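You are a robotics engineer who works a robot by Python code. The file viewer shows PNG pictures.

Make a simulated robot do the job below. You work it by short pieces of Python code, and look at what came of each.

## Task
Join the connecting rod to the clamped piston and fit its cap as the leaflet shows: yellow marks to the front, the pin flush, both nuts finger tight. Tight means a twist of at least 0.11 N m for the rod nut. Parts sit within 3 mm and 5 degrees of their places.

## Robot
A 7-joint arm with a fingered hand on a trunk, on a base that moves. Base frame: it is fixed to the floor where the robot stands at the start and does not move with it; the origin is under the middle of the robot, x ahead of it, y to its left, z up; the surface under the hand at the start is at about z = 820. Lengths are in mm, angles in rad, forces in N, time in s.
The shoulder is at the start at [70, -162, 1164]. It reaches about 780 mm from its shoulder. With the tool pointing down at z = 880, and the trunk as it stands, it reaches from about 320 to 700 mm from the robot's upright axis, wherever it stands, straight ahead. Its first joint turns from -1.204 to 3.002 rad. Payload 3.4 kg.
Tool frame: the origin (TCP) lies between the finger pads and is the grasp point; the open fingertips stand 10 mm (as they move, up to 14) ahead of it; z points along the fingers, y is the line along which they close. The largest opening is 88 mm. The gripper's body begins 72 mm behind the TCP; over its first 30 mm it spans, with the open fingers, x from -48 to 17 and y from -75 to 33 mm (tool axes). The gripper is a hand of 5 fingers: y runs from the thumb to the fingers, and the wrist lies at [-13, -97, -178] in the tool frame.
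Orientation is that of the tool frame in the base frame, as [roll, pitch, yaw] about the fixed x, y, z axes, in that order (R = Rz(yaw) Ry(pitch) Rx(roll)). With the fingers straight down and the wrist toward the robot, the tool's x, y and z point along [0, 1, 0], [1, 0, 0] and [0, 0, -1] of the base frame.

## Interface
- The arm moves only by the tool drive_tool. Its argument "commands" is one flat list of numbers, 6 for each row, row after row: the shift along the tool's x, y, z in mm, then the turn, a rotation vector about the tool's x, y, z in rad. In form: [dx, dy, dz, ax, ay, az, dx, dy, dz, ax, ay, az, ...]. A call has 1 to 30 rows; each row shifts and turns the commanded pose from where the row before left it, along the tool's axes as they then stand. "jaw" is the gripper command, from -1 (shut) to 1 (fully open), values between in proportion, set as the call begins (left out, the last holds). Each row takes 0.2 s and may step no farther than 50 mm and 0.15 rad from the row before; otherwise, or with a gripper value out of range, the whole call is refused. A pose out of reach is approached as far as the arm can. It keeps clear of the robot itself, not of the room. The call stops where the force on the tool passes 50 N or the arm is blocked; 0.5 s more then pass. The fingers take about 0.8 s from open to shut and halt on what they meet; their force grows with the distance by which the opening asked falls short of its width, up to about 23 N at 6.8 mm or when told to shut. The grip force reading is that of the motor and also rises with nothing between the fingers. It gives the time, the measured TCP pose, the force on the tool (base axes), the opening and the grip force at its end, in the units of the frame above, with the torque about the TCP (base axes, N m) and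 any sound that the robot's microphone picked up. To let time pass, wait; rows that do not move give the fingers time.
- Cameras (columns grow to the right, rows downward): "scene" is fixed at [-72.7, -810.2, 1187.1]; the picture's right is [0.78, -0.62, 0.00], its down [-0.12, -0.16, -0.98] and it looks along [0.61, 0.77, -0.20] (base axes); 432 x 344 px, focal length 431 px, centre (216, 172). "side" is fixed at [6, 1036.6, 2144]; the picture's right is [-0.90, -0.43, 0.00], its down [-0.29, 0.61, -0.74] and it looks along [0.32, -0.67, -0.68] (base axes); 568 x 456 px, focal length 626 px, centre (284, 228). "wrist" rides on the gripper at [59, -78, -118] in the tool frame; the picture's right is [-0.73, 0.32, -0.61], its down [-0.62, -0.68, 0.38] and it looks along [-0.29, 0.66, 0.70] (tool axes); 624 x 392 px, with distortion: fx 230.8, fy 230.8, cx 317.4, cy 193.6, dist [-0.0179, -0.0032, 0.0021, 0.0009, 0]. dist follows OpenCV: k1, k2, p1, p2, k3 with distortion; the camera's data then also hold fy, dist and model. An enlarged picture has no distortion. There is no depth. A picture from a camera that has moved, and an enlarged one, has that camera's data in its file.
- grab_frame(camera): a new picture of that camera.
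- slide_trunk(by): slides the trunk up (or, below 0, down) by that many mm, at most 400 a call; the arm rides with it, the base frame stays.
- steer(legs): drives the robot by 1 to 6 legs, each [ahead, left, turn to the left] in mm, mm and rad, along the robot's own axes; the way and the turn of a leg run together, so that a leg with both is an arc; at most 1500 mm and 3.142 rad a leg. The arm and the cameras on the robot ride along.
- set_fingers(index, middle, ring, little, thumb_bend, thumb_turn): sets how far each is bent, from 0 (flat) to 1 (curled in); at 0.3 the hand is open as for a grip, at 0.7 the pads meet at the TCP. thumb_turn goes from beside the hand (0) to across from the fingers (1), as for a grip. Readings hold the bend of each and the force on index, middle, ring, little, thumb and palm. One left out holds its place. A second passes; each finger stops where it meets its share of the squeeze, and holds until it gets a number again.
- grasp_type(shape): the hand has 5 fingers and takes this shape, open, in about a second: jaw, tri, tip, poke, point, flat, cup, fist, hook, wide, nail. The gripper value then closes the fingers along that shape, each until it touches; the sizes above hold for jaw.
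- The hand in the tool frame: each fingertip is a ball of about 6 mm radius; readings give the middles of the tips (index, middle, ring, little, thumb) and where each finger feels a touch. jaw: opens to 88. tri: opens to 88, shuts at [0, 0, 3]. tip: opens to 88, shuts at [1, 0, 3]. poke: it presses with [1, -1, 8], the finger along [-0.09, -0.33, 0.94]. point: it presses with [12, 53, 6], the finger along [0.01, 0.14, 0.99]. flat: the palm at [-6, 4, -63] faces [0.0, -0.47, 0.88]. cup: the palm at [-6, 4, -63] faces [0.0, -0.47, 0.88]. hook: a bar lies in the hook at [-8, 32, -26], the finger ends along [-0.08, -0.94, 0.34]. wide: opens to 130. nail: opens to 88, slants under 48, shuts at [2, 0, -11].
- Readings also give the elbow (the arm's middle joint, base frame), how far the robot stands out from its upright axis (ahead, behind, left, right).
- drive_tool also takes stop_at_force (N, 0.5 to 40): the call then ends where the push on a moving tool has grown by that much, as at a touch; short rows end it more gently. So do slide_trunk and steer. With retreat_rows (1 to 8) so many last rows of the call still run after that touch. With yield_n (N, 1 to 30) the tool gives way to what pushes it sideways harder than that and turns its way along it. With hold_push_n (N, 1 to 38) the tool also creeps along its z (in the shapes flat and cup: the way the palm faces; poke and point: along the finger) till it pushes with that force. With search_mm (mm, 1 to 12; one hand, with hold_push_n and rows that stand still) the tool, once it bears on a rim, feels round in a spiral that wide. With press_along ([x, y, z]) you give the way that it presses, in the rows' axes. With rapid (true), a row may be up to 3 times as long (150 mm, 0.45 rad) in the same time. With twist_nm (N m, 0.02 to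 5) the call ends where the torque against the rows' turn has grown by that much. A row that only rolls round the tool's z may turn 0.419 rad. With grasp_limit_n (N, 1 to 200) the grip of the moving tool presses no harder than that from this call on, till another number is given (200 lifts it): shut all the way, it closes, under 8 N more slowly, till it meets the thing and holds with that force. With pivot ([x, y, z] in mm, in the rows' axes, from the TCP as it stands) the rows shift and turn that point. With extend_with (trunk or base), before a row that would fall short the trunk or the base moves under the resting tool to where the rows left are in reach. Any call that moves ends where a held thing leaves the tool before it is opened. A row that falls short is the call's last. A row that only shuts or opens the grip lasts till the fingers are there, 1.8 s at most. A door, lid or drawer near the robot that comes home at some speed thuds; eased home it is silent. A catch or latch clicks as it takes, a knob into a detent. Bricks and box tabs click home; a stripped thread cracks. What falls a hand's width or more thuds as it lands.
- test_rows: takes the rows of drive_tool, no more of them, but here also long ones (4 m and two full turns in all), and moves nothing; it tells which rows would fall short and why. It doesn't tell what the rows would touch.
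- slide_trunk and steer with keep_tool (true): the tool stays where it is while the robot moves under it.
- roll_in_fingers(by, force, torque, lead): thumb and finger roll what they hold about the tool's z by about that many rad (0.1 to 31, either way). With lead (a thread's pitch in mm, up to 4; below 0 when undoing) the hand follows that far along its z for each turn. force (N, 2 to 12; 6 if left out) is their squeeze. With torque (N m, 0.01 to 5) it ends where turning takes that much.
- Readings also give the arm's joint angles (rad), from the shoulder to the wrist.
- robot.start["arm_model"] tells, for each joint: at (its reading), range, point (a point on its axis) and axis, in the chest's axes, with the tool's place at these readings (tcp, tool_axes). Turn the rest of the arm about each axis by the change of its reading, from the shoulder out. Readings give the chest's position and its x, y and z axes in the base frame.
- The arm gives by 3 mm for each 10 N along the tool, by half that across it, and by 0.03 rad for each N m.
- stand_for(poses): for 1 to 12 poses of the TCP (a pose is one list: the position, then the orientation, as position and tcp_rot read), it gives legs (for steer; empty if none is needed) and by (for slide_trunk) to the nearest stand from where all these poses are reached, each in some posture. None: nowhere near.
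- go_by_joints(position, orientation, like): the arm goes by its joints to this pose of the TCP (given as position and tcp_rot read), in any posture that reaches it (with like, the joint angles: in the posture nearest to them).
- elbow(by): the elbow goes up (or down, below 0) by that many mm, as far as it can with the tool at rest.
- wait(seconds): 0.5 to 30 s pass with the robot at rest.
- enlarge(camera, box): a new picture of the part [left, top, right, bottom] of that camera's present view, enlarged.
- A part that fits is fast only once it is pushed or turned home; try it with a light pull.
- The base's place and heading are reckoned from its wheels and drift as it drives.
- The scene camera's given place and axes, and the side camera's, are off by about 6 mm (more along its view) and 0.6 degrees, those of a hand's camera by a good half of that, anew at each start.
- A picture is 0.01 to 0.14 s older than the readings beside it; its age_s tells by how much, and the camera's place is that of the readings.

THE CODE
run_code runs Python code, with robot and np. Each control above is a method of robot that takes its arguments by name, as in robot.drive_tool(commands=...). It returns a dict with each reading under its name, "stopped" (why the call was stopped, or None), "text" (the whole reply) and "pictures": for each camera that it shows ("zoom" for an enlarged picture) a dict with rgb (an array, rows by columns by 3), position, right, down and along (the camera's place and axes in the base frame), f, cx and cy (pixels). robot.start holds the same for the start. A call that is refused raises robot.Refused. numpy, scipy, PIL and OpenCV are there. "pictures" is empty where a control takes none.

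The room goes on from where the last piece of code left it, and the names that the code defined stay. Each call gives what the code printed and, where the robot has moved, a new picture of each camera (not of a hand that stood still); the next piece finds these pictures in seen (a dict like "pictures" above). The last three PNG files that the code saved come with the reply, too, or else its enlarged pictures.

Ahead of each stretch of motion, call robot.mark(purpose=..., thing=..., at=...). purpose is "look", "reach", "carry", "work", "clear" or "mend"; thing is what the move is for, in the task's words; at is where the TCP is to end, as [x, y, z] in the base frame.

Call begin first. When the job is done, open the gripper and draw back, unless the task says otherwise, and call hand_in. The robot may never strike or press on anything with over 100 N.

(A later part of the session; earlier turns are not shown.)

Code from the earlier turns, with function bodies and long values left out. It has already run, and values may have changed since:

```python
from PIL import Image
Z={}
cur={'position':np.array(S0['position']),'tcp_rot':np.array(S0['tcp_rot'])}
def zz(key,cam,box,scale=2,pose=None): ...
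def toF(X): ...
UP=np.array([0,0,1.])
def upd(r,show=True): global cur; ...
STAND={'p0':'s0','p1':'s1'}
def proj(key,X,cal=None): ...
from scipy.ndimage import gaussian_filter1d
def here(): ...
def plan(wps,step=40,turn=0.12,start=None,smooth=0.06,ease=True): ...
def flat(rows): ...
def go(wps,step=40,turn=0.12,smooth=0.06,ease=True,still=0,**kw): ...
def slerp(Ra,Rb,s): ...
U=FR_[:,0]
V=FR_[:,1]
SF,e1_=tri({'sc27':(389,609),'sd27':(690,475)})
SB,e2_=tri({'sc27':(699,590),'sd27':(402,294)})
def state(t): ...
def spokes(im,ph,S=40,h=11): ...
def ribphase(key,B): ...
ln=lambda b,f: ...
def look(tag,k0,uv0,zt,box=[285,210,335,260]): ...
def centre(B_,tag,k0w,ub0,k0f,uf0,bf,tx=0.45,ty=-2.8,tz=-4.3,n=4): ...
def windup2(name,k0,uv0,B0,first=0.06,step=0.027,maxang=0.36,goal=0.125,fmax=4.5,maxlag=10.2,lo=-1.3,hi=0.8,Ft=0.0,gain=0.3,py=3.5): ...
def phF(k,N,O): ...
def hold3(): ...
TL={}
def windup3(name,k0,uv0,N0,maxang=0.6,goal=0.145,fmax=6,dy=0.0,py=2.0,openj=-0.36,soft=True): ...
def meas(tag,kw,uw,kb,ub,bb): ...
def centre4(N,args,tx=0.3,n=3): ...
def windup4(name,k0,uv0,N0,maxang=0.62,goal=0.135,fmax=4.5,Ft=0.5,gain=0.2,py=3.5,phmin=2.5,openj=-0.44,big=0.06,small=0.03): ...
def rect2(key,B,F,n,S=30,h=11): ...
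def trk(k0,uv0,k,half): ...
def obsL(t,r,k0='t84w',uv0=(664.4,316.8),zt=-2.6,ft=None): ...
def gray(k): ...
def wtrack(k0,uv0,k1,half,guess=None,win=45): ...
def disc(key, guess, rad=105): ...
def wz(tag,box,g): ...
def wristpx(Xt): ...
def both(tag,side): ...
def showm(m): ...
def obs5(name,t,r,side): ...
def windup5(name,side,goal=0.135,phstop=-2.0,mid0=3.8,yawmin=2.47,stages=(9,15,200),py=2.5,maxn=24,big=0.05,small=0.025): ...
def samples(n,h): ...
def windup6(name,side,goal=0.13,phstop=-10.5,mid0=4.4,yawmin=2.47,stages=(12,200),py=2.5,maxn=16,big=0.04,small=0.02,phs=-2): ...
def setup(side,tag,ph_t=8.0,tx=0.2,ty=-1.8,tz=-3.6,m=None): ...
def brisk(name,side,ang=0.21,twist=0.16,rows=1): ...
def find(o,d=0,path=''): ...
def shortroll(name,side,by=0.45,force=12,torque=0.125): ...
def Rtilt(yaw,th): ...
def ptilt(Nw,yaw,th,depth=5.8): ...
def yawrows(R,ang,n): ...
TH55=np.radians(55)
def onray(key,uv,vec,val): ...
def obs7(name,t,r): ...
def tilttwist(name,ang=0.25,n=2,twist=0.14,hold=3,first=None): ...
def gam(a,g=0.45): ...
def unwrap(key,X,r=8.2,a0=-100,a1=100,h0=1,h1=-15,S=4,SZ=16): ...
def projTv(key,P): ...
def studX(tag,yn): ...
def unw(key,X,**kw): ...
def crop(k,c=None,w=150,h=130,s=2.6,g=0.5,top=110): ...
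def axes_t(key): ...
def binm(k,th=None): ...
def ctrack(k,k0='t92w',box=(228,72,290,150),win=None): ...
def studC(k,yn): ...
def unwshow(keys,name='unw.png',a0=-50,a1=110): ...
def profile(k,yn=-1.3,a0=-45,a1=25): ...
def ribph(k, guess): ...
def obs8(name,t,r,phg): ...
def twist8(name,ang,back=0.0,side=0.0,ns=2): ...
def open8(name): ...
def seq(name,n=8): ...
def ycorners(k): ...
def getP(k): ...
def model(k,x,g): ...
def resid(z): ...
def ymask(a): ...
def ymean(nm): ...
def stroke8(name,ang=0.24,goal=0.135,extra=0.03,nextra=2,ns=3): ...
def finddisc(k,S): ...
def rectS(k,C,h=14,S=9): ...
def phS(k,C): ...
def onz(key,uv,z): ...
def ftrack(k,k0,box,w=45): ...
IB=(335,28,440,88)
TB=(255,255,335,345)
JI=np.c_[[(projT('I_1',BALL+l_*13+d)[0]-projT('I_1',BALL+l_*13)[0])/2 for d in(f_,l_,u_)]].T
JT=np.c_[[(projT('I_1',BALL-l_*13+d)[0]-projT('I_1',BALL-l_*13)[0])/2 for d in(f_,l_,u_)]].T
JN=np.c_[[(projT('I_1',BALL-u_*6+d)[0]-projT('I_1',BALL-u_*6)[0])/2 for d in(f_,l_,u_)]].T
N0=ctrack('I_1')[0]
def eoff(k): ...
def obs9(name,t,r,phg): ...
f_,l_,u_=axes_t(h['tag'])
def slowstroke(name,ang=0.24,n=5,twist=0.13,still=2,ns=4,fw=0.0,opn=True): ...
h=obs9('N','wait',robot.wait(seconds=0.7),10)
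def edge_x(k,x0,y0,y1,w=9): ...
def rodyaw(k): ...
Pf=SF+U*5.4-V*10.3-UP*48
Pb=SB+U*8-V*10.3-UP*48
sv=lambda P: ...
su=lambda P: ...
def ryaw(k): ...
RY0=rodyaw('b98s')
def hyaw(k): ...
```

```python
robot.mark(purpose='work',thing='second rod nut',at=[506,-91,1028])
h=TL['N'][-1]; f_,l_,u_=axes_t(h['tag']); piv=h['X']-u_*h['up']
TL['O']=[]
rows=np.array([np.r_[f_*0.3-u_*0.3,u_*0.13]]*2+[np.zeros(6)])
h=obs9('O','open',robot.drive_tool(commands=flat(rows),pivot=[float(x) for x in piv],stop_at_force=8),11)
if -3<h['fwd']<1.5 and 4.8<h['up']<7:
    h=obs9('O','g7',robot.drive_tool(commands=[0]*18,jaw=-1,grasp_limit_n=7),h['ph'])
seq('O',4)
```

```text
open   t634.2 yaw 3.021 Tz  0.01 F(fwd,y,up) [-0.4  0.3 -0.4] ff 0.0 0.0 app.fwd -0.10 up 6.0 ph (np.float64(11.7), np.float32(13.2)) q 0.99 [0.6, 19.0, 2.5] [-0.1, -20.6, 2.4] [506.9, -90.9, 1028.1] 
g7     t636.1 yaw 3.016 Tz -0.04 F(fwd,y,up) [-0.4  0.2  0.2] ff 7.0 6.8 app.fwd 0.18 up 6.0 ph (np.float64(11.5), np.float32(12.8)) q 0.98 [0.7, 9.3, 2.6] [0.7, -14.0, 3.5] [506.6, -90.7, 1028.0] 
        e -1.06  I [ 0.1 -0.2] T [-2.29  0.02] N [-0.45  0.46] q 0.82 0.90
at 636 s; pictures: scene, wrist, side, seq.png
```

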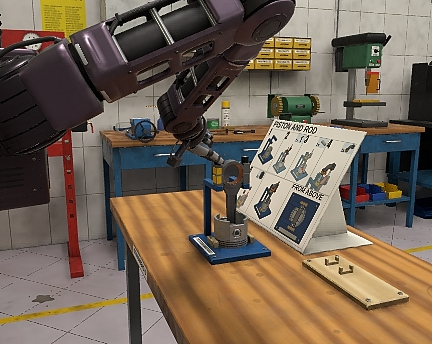

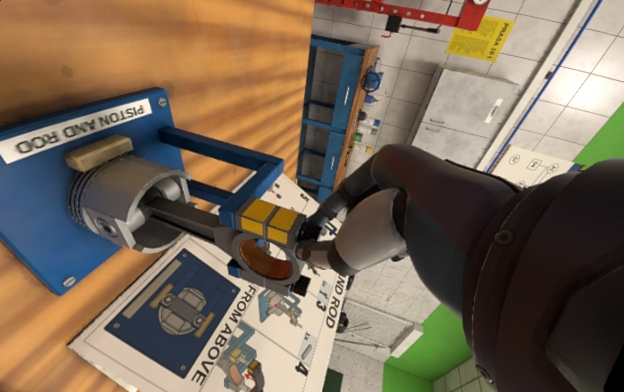

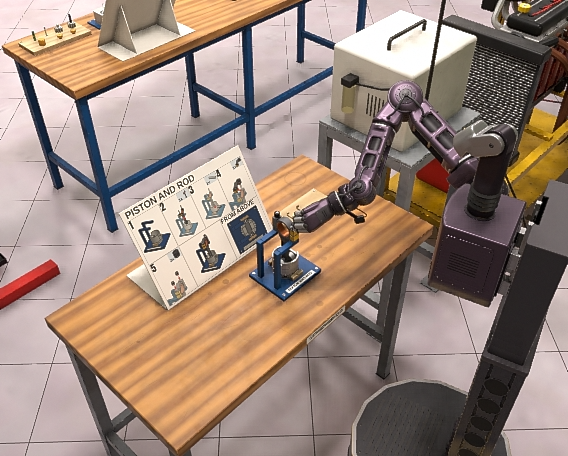

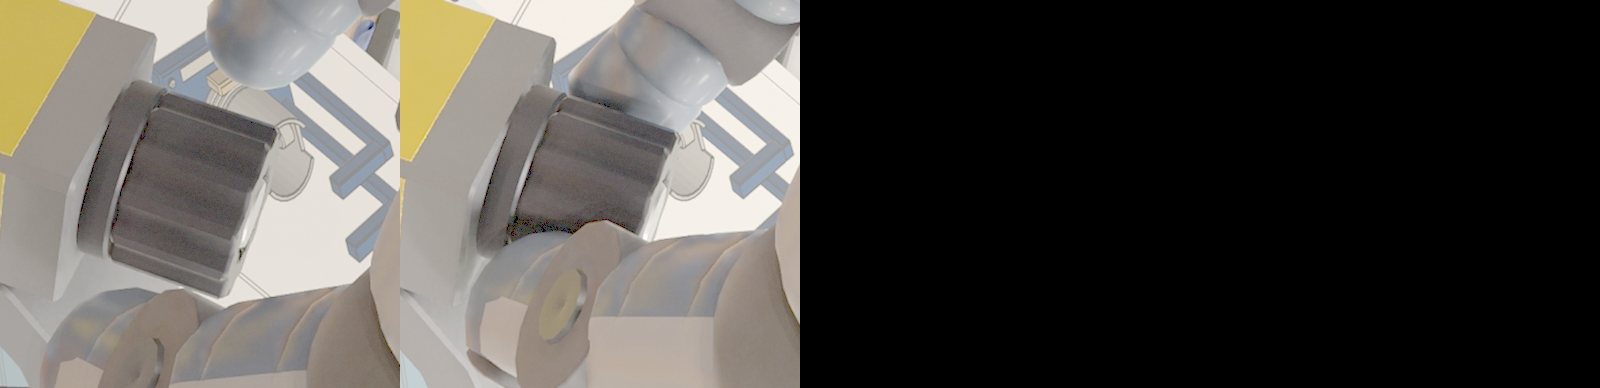

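```python
def faststroke(name,prof=(0.14,0.26,0.10),fw=0.5,lf=0.0):
    H=TL[name]
    h=obs9(name,'g200',robot.drive_tool(commands=[0]*24,jaw=-1,grasp_limit_n=200),H[-1]['ph'])
    if not(h['e'] is not None and min(h['ff'])>15 and abs(h['F'][0])<3 and abs(h['e'])<1.2): open8(name); return
    f_,l_,u_=axes_t(h['tag']); piv=h['X']-u_*h['up']; y0=h['yaw']; p0=h['ph']
    rows=np.array([np.r_[(f_*fw+l_*lf)*(i==0),-u_*a] for i,a in enumerate(prof)])
    r=robot.drive_tool(commands=flat(rows),pivot=[float(x) for x in piv],rapid=True)
    h=obs9(name,'quick',r,p0+3.5-np.degrees(y0-r['tcp_rot'][2]%(2*np.pi)))
    if 'sound' in r['text']: print(r['text'])
    return open8(name)
def rodcheck(n,kws=()):
    STAND['p%d'%n]='s2'; ks_,kd='b%ds'%n,'b%dd'%n
    zz(ks_,'scene',[205,140,262,195],3,'p%d'%n); zz(kd,'side',[262,195,312,250],2,'p%d'%n)
    ry,dv=ryaw(ks_); s='rod yaw %.2f front dv %.1f'%(ry,dv)
    for nm,S_ in(('back',SB),('front',SF)):
        C=finddisc(kd,S_)
        if C is not None: pb=phS(kd,C); s+=' | %s stud %s ph %.1f (%.1f) rel %.1f'%(nm,toF(C)[:2].round(1),pb[0],pb[1],pb[0]-ry)
    print(s,[(k,round((hyaw(k)-ribph(k,g)[0]-ry+15)%30-15,1)) for k,g in kws])
h=faststroke('O'); seq('O',4)
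if h: rodcheck(101,[(h['tag'],h['ph'])])
```

```text
g200   t637.0 yaw 3.016 Tz  0.00 F(fwd,y,up) [ 0.7 -0.6  0.1] ff 21.4 21.9 app.fwd -0.27 up 6.3 ph (np.float64(11.6), np.float32(11.9)) q 0.98 [0.7, 9.3, 2.6] [0.0, -12.9, 2.4] [506.2, -91.4, 1027.4] 
        e 0.04  I [-0.22 -0.  ] T [-0.27  0.13] N [-0.26  0.71] q 0.91 0.96
quick  t638.1 yaw 2.506 Tz  0.06 F(fwd,y,up) [-4.5 -0.3  0.4] ff 22.2 21.5 app.fwd 4.28 up 6.5 ph (np.float64(-13.4), np.float32(2.6)) q 0.92 [1.3, 6.5, 2.9] [0.0, -12.9, 2.4] [505.8, -88.4, 1027.9] 
        e 3.24  I [-0.96 -0.52] T [-0.55  0.37] N [-2.72  1.13] q 0.68 0.73
opened t640.1 yaw 2.506 Tz  0.01 F(fwd,y,up) [-0.4  0.1  0.1] ff 0.1 0.0 app.fwd 1.55 up 5.3 ph (np.float64(-8.5), np.float32(5.1)) q 0.94 [0.0, 19.0, 3.2] [0.6, -20.5, 2.2] [508.9, -90.1, 1028.8] 
rod yaw -0.78 front dv -0.0 | back stud [37.4 -7.8] ph 3.2 (1.2) rel 4.0 [('O_4', np.float64(-6.0))]
at 640 s; pictures: scene, wrist, side, seq.png, b101s.png, b101d.png
```

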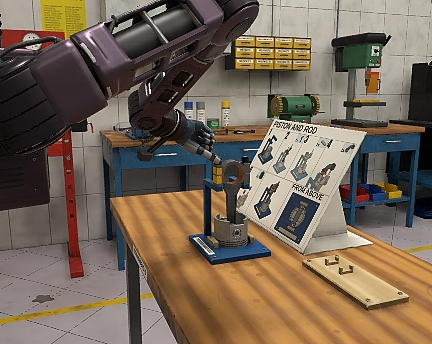

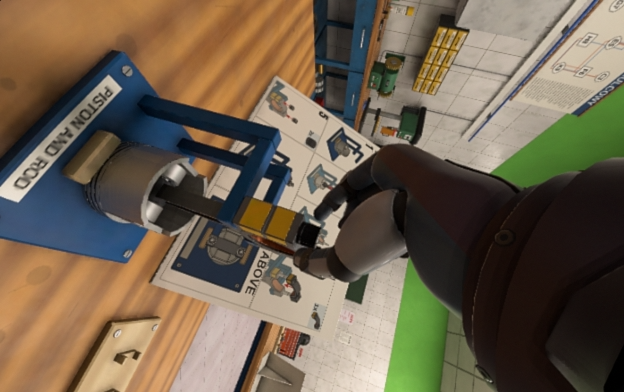

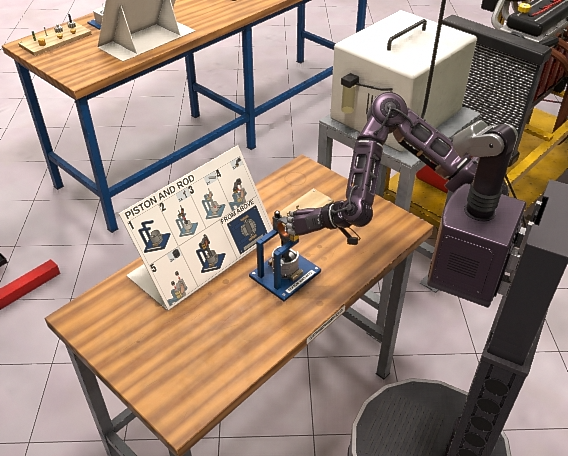

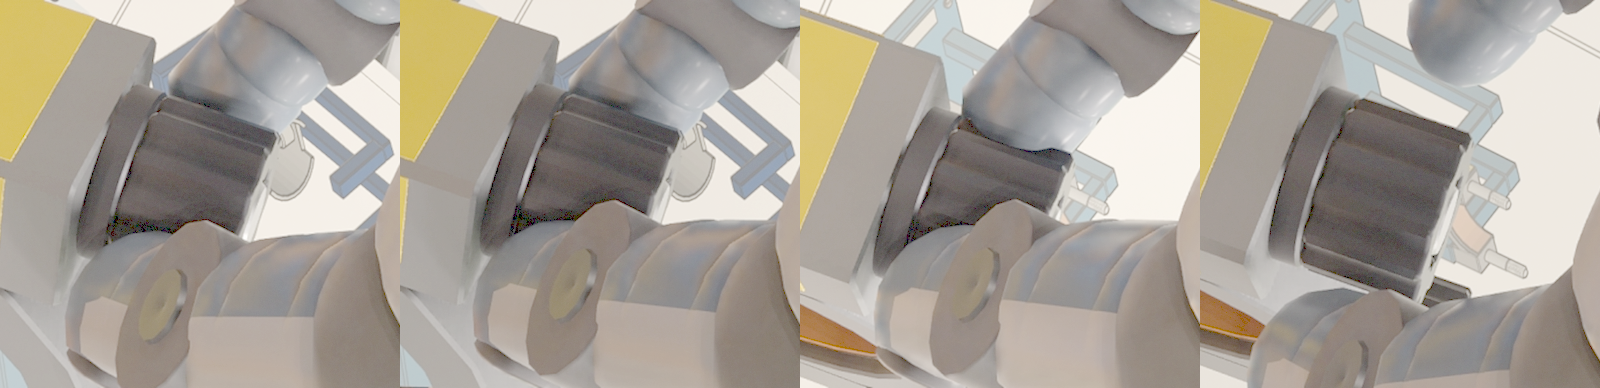

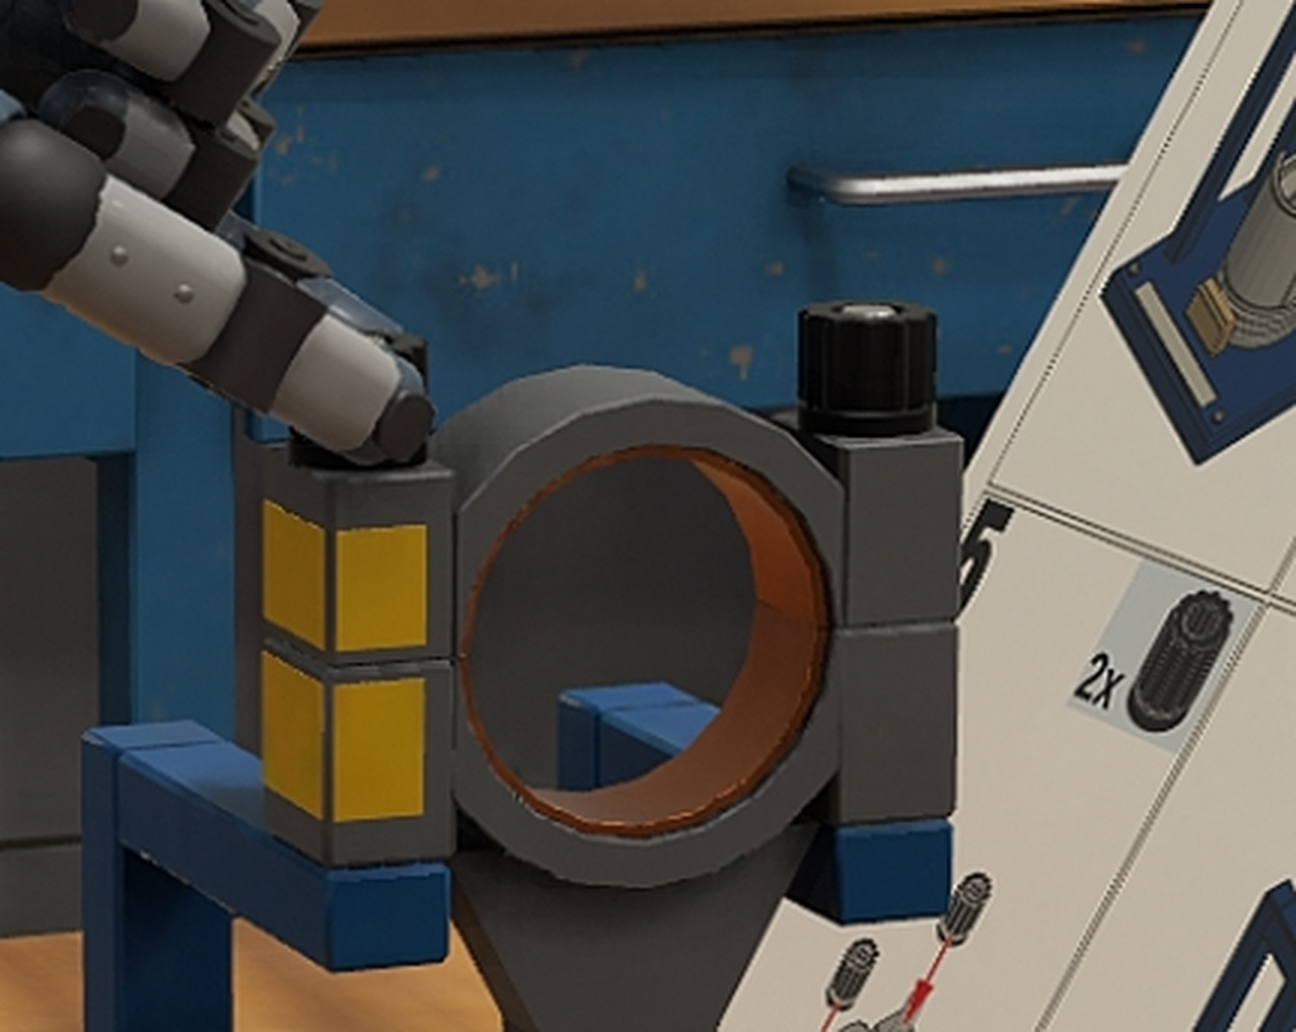

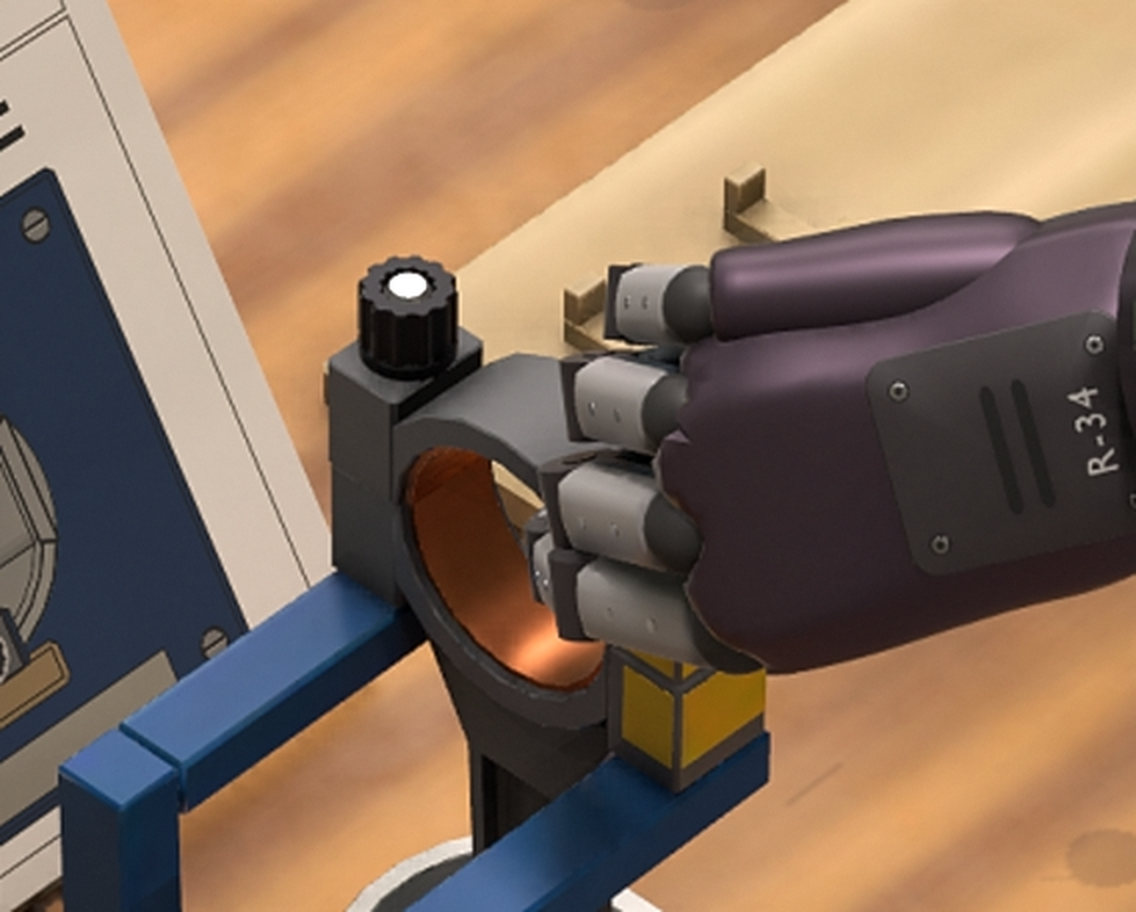

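```python
unwshow([(k,-1.3) for k in ['O_0','J_pre','I_open','N_7','J_open','O_4']])
for k in ['O_0','J_pre','I_open','N_7','J_open','O_4']: print(k,round(hyaw(k),1))
```

```text
O_0 10.8
J_pre -0.3
I_open -4.6
N_7 -4.5
J_open -17.0
O_4 -18.4
at 640 s; pictures: unw.png
```

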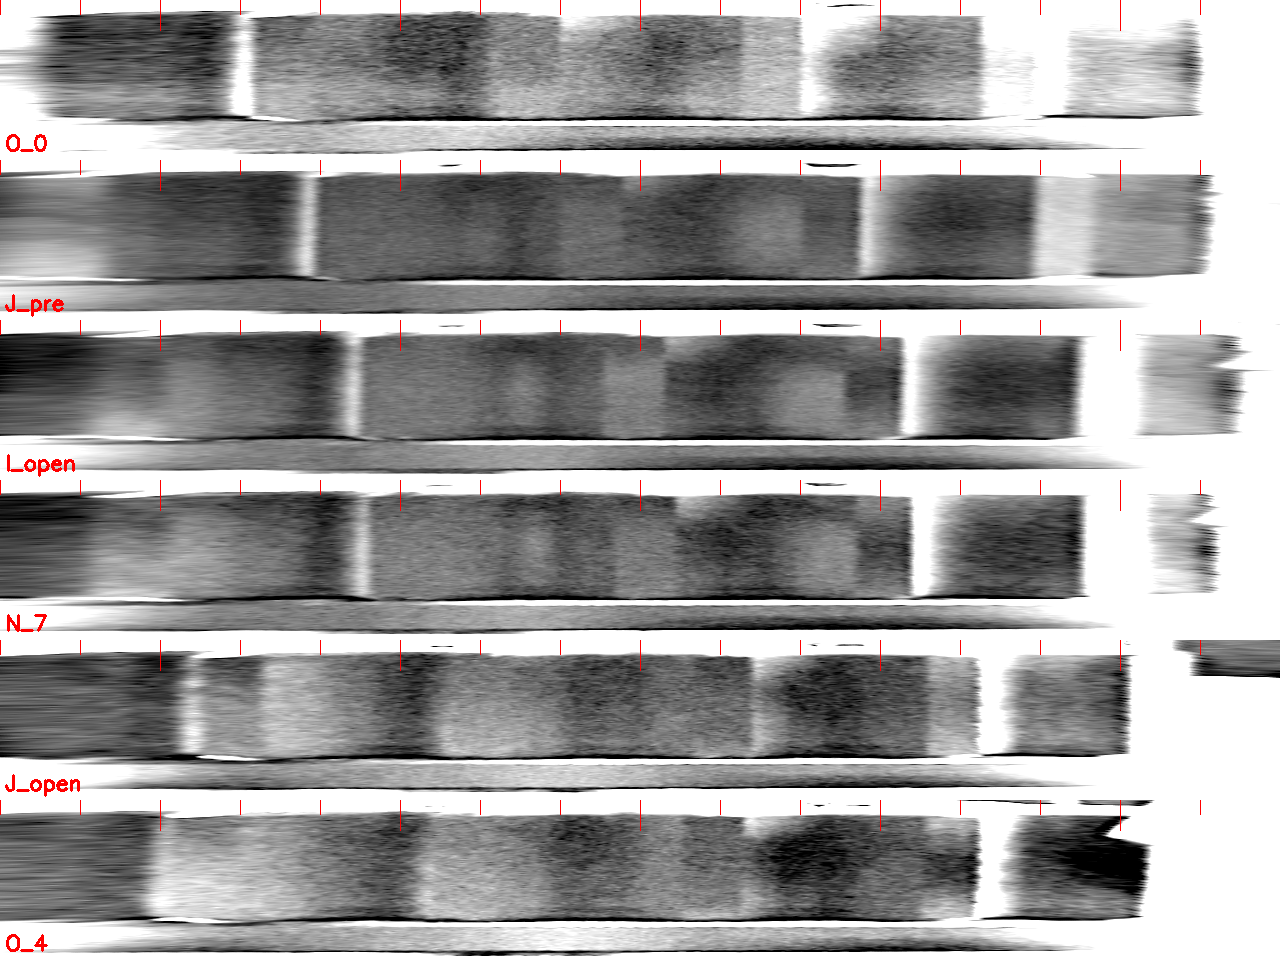

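```python
Bn=finddisc('b101d',SB); B100=finddisc('b100d',SB); print(toF(Bn),toF(B100))
ry100=np.radians(-0.58); F100=B100-64.05*(U*np.cos(ry100)+V*np.sin(ry100))
pB=np.array([506.9,-90.9,1028.1])+(Bn-F100); RB=Rtilt(3.09,TH55); print(pB)
p0,R0=here()
wps=[(p0+UP*14+U*3,slerp(R0,RB,0.15)),(p0+UP*20+U*30,slerp(R0,RB,0.55)),(pB+UP*16-U*8,slerp(R0,RB,0.92)),(pB+UP*5,RB)]
rows,path=plan(wps,14,0.1,smooth=0.06,ease=True); print(len(rows))
u_=RB.T@UP
print(robot.test_rows(commands=flat(np.r_[rows,[np.r_[-u_*5,0,0,0]],[np.r_[0,0,0,-u_*0.13]]*4]))['text'])
```

```text
[  37.435   -7.843 1032.5  ] [  37.361   -6.557 1032.5  ]
[ 567.308 -112.491 1028.1  ]
9
every row is in reach
fingertips at the last pose, as now bent (base frame): [[579.0, -98.0, 1026.0], [540.0, -101.0, 1056.0], [541.0, -104.0, 1072.0], [542.0, -105.0, 1083.0], [557.0, -131.0, 1027.0]]
at 640 s; pictures: scene, wrist, side
```

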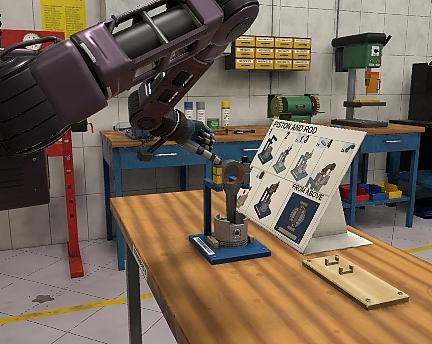

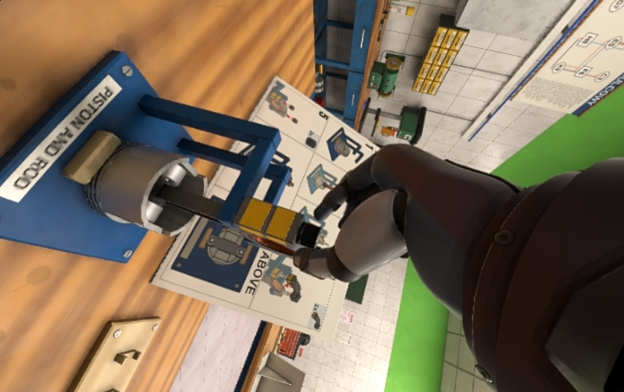

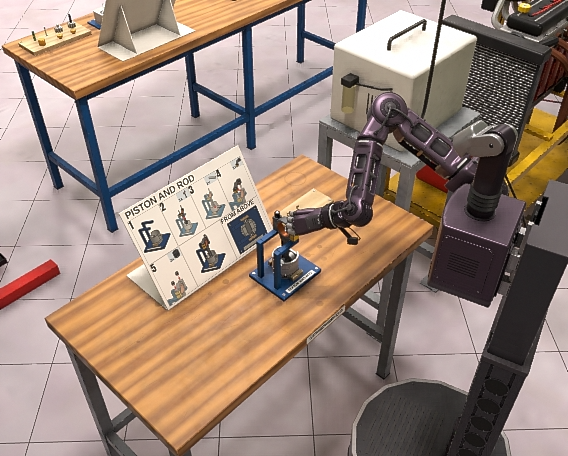

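```python
robot.mark(purpose='reach',thing='first rod nut',at=[float(x) for x in pB])
wps[-1]=(pB+UP*6,RB)
go(wps,step=12,turn=0.09,still=1)
TL['P']=[]
h=obs9('P','above',None,11)
rodcheck(102)
Image.fromarray(np.hstack([gam(np.asarray(Z[k]['rgb'])) for k in ['O_0',h['tag']]])).save('cmp.png')
```

```text
{'stopped': None, 'clock': 642.5, 'position': [567.3, -111.9, 1034.6], 'tcp_rot': [-3.136, 0.956, 3.098], 'force': [-0.9, 1.0, 0.9], 'wrist_torque': [-0.01, 0.0, 0.01], 'gripper_width': 27.8, 'finger_force': 0.1}
err [-0.   0.6  0.5] [-3.  4.  3.] q [2.051, 0.499, -2.25, 2.011, 0.243, -0.485, 0.672]
above  t642.5 yaw 3.098 Tz  0.01 F(fwd,y,up) [-0.9  1.   0.9] ff 0.1 0.0 app.fwd -0.43 up 1.4 ph (np.float64(12.7), np.float32(15.0)) q 0.95 [0.0, 19.0, 3.2] [0.6, -20.5, 2.2] [567.3, -111.9, 1034.6] 
rod yaw -0.79 front dv 0.0 | front stud [-26.7  -7. ] ph 22.5 (1.7) rel 23.3 []
at 643 s; pictures: scene, wrist, side, b102s.png, b102d.png, cmp.png
```

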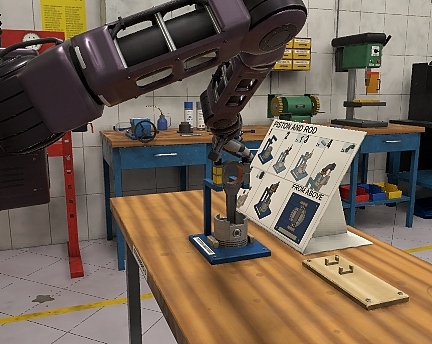

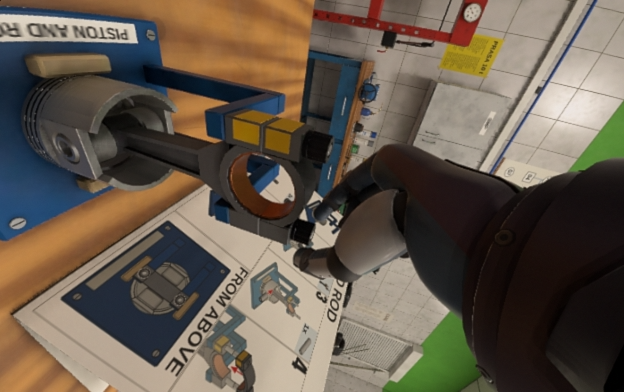

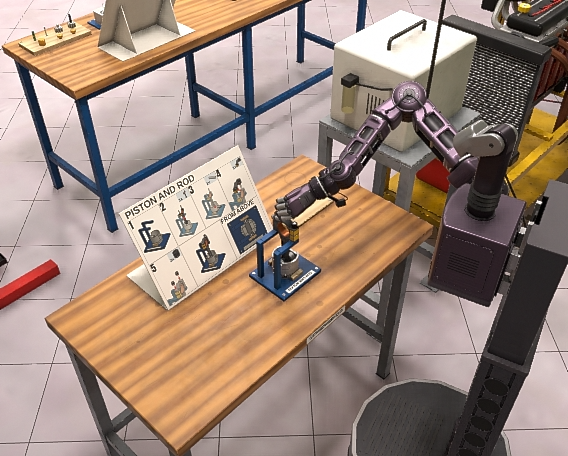

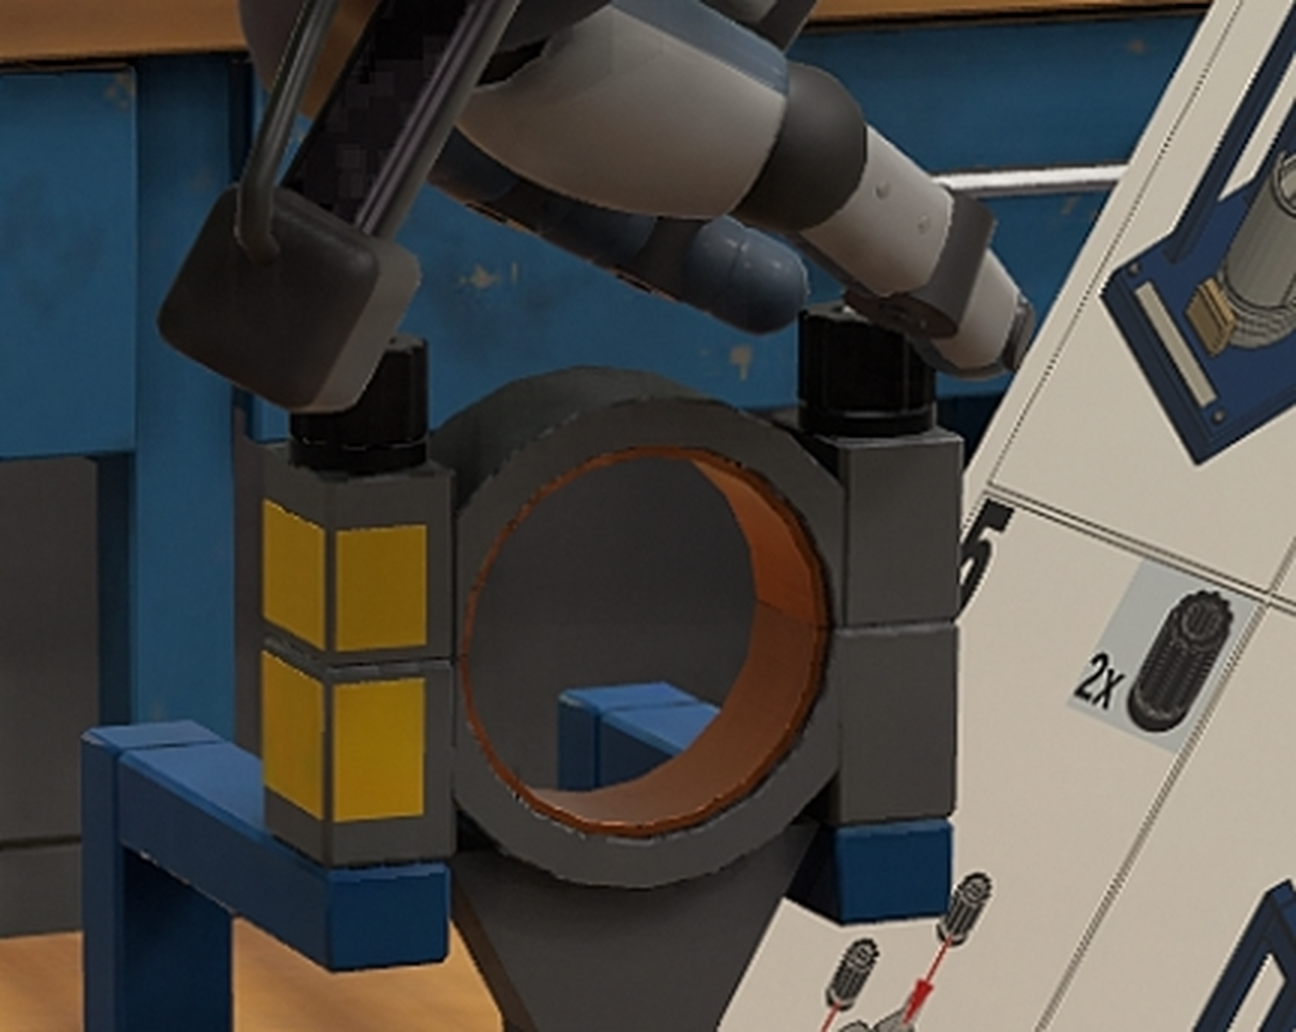

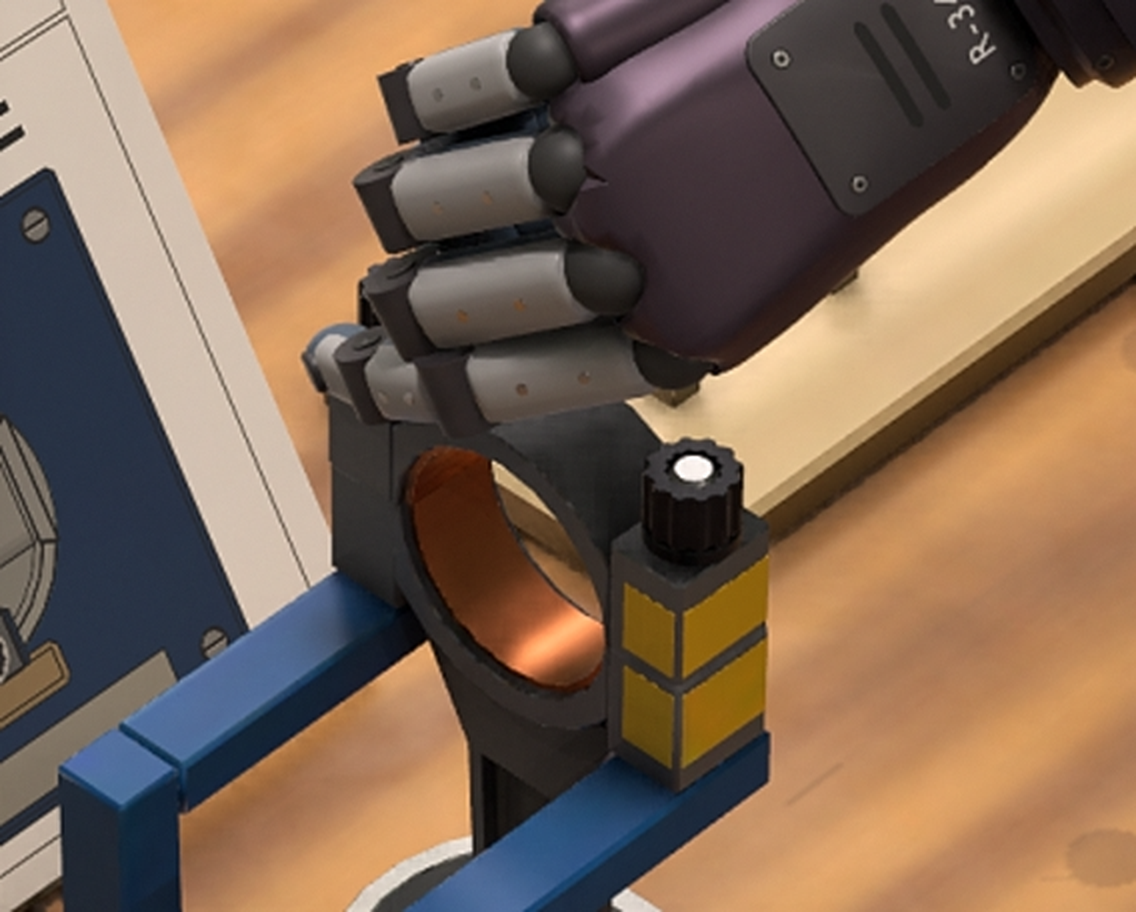

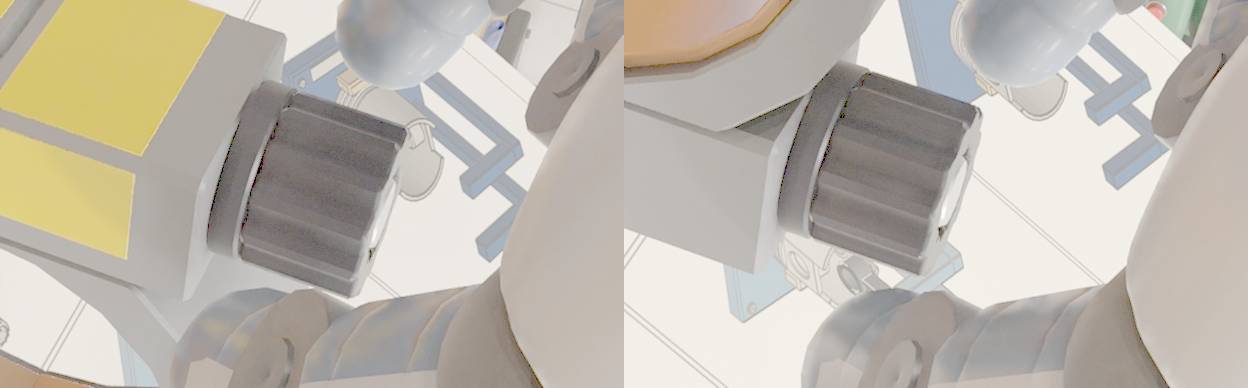

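```python
robot.mark(purpose='work',thing='first rod nut',at=[float(x) for x in pB])
f_,l_,u_=axes_t(h['tag'])
h=obs9('P','open',robot.drive_tool(commands=flat(np.array([np.r_[-u_*2.3,-u_*0.008]]*2+[np.zeros(6)])),stop_at_force=6),12)
if -2.5<h['fwd']<1.5 and 5<h['up']<7:
    h=obs9('P','g7',robot.drive_tool(commands=[0]*18,jaw=-1,grasp_limit_n=7),h['ph'])
seq('P',4)
```

```text
open   t643.3 yaw 3.080 Tz  0.00 F(fwd,y,up) [ 0.2  0.2 -0.2] ff 0.1 0.1 app.fwd 0.98 up 6.3 ph (np.float64(10.7), np.float32(15.6)) q 0.89 [0.0, 19.0, 3.2] [0.6, -20.5, 2.2] [566.6, -111.9, 1029.6] 
g7     t645.3 yaw 3.077 Tz -0.01 F(fwd,y,up) [0.4 0.5 0.4] ff 6.6 6.3 app.fwd 0.68 up 5.9 ph (np.float64(10.5), np.float32(10.9)) q 0.86 [0.7, 8.9, 3.1] [-0.5, -14.4, 2.6] [566.7, -112.0, 1029.7] 
        e -1.10  I [0.01 0.16] T [-2.9   0.35] N [-0.78 -0.01] q 0.71 0.88
at 645 s; pictures: scene, wrist, side, seq.png
```

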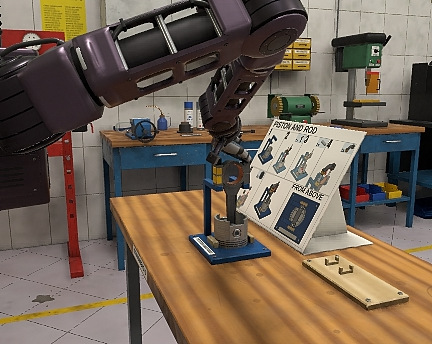

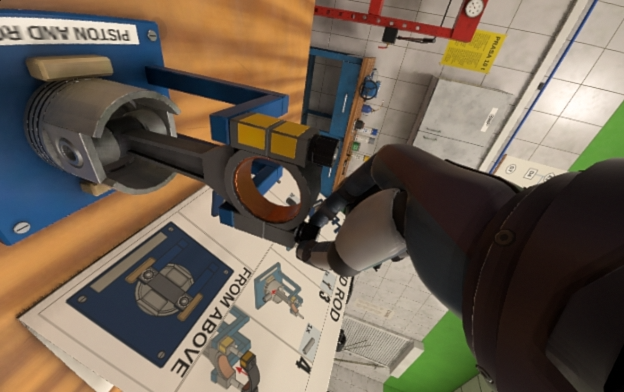

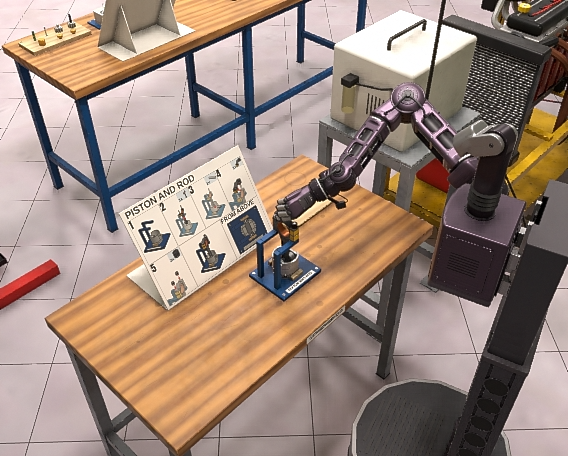

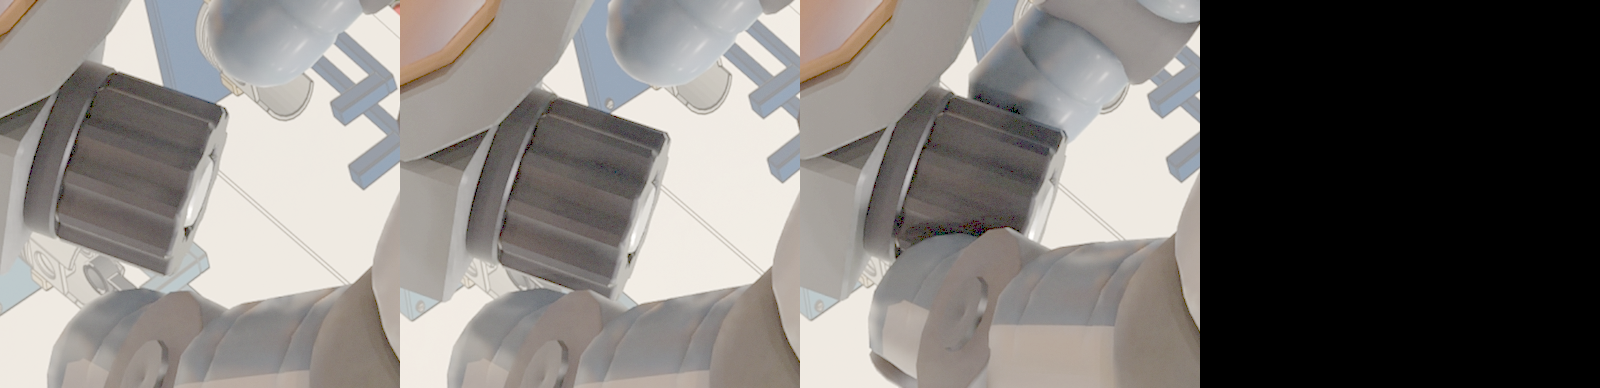

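```python
h=faststroke('P',fw=0.7); seq('P',4)
if h:
    rodcheck(103,[(h['tag'],h['ph'])])
    unwshow([(k,-1.3) for k in ['P_1','J_open','O_4',h['tag']]]); print([round(hyaw(k),1) for k in ['P_1','J_open','O_4',h['tag']]])
```

```text
g200   t646.2 yaw 3.077 Tz  0.01 F(fwd,y,up) [ 0.7 -1.1  1.3] ff 21.5 22.0 app.fwd 0.10 up 6.0 ph (np.float64(10.5), np.float32(10.6)) q 0.86 [0.7, 8.9, 3.1] [0.4, -12.5, 1.8] [566.6, -112.3, 1029.8] 
        e 0.33  I [-0.37  0.03] T [-0.13  0.3 ] N [-0.44  0.  ] q 0.76 0.88
quick  t647.3 yaw 2.578 Tz -0.04 F(fwd,y,up) [-7.5 -0.6  0.4] ff 21.0 22.3 app.fwd -2.94 up 9.6 ph (np.float64(-18.5), np.float32(1.0)) q 0.84 [1.9, 5.1, 1.9] [2.0, -9.3, 1.0] [564.0, -110.3, 1030.7] 
        e -1.47  I [-2.81 -0.78] T [ 4.18 -0.81] N [1.58 3.88] q 0.63 0.59
LOST
at 647 s; pictures: scene, wrist, side, seq.png
```

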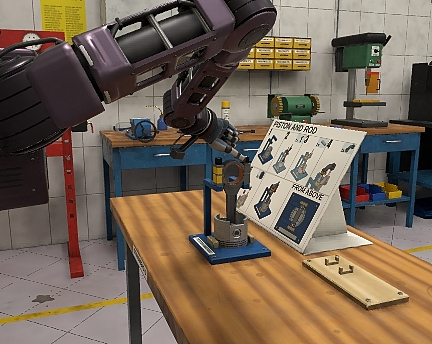

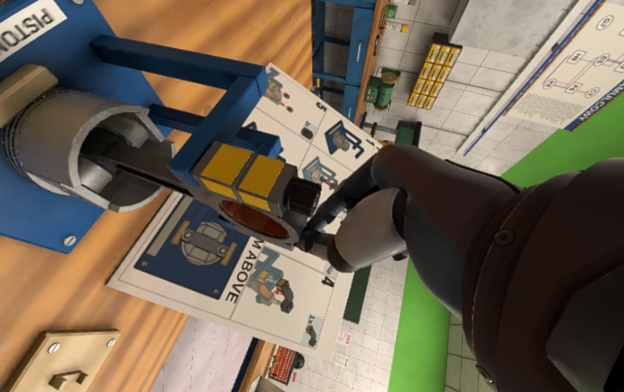

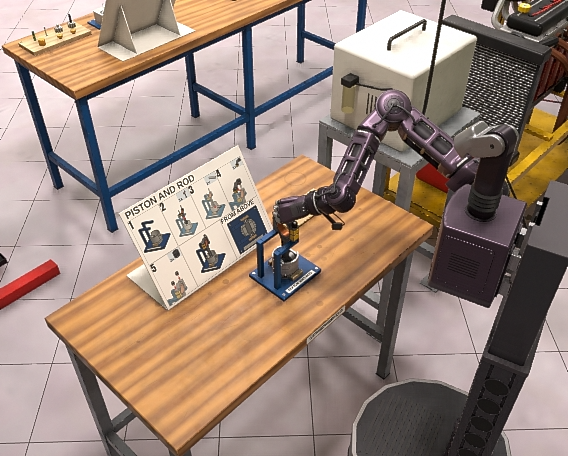

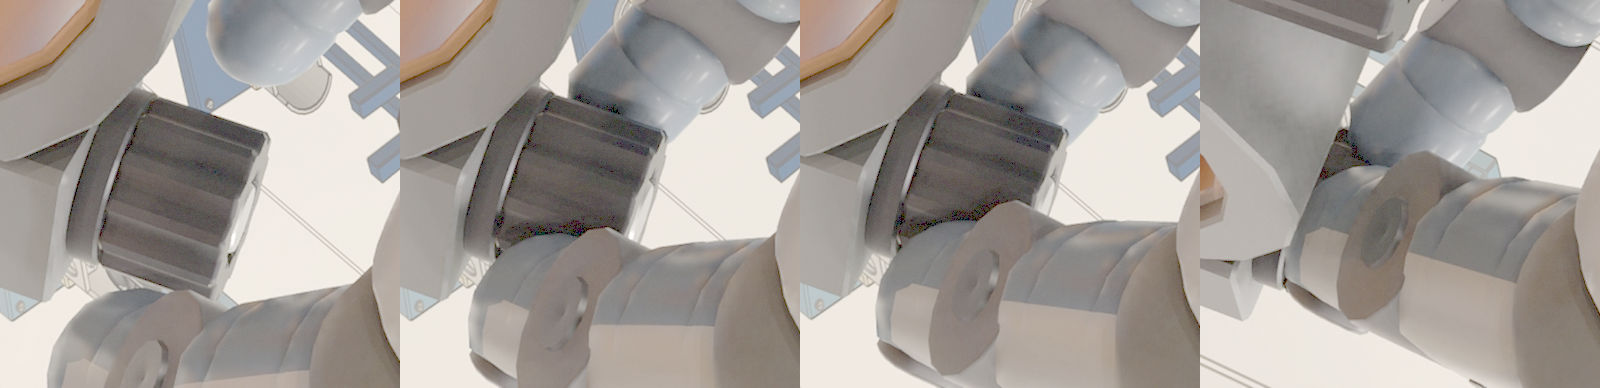

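```python
zz('b103s','scene',[205,140,262,195],3,'p102')
robot.mark(purpose='mend',thing='first rod nut',at=[560,-108,1046])
f_,l_,u_=axes_t('P_4')
upd(robot.drive_tool(commands=flat(np.array([np.r_[-f_*4+u_*3,0,0,0],np.r_[-f_*2+u_*7,0,0,0],np.r_[u_*6,0,0,0]])),grasp_limit_n=7))
upd(robot.drive_tool(commands=flat(np.array([np.r_[f_*1,u_*0.12]]*4+[np.zeros(6)])),jaw=-0.42)); state('open')
rodcheck(104)
```

```text
{'stopped': 'stopped in row 3: the held thing left the tool; the commanded pose is now the measured one', 'clock': 648.7, 'position': [561.1, -108.9, 1043.8], 'tcp_rot': [3.14, 0.958, 2.576], 'force': [-0.2, 0.1, -0.5], 'wrist_torque': [0.01, -0.04, -0.02], 'gripper_width': 0.4, 'finger_force': 6.0}
{'stopped': None, 'clock': 650.3, 'position': [564.5, -110.5, 1044.2], 'tcp_rot': [3.14, 0.958, 3.053], 'force': [0.1, -0.6, -0.2], 'wrist_torque': [0.0, -0.04, 0.03], 'gripper_width': 25.4, 'finger_force': 0.0}
open clk 650.3 stop None Tz 0.03 Ft [ 0.1 -0.6  0.2] yaw 3.053 ff 0.1 0.0 tips [-0.1, 19.0, 2.7] [0.3, -20.2, 3.2] touch None None
rod yaw -0.23 front dv -1.9 | front stud [-26.5  -8.9] ph 23.8 (1.7) rel 24.0 []
at 650 s; pictures: scene, wrist, side, b103s.png, b104s.png, b104d.png
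```

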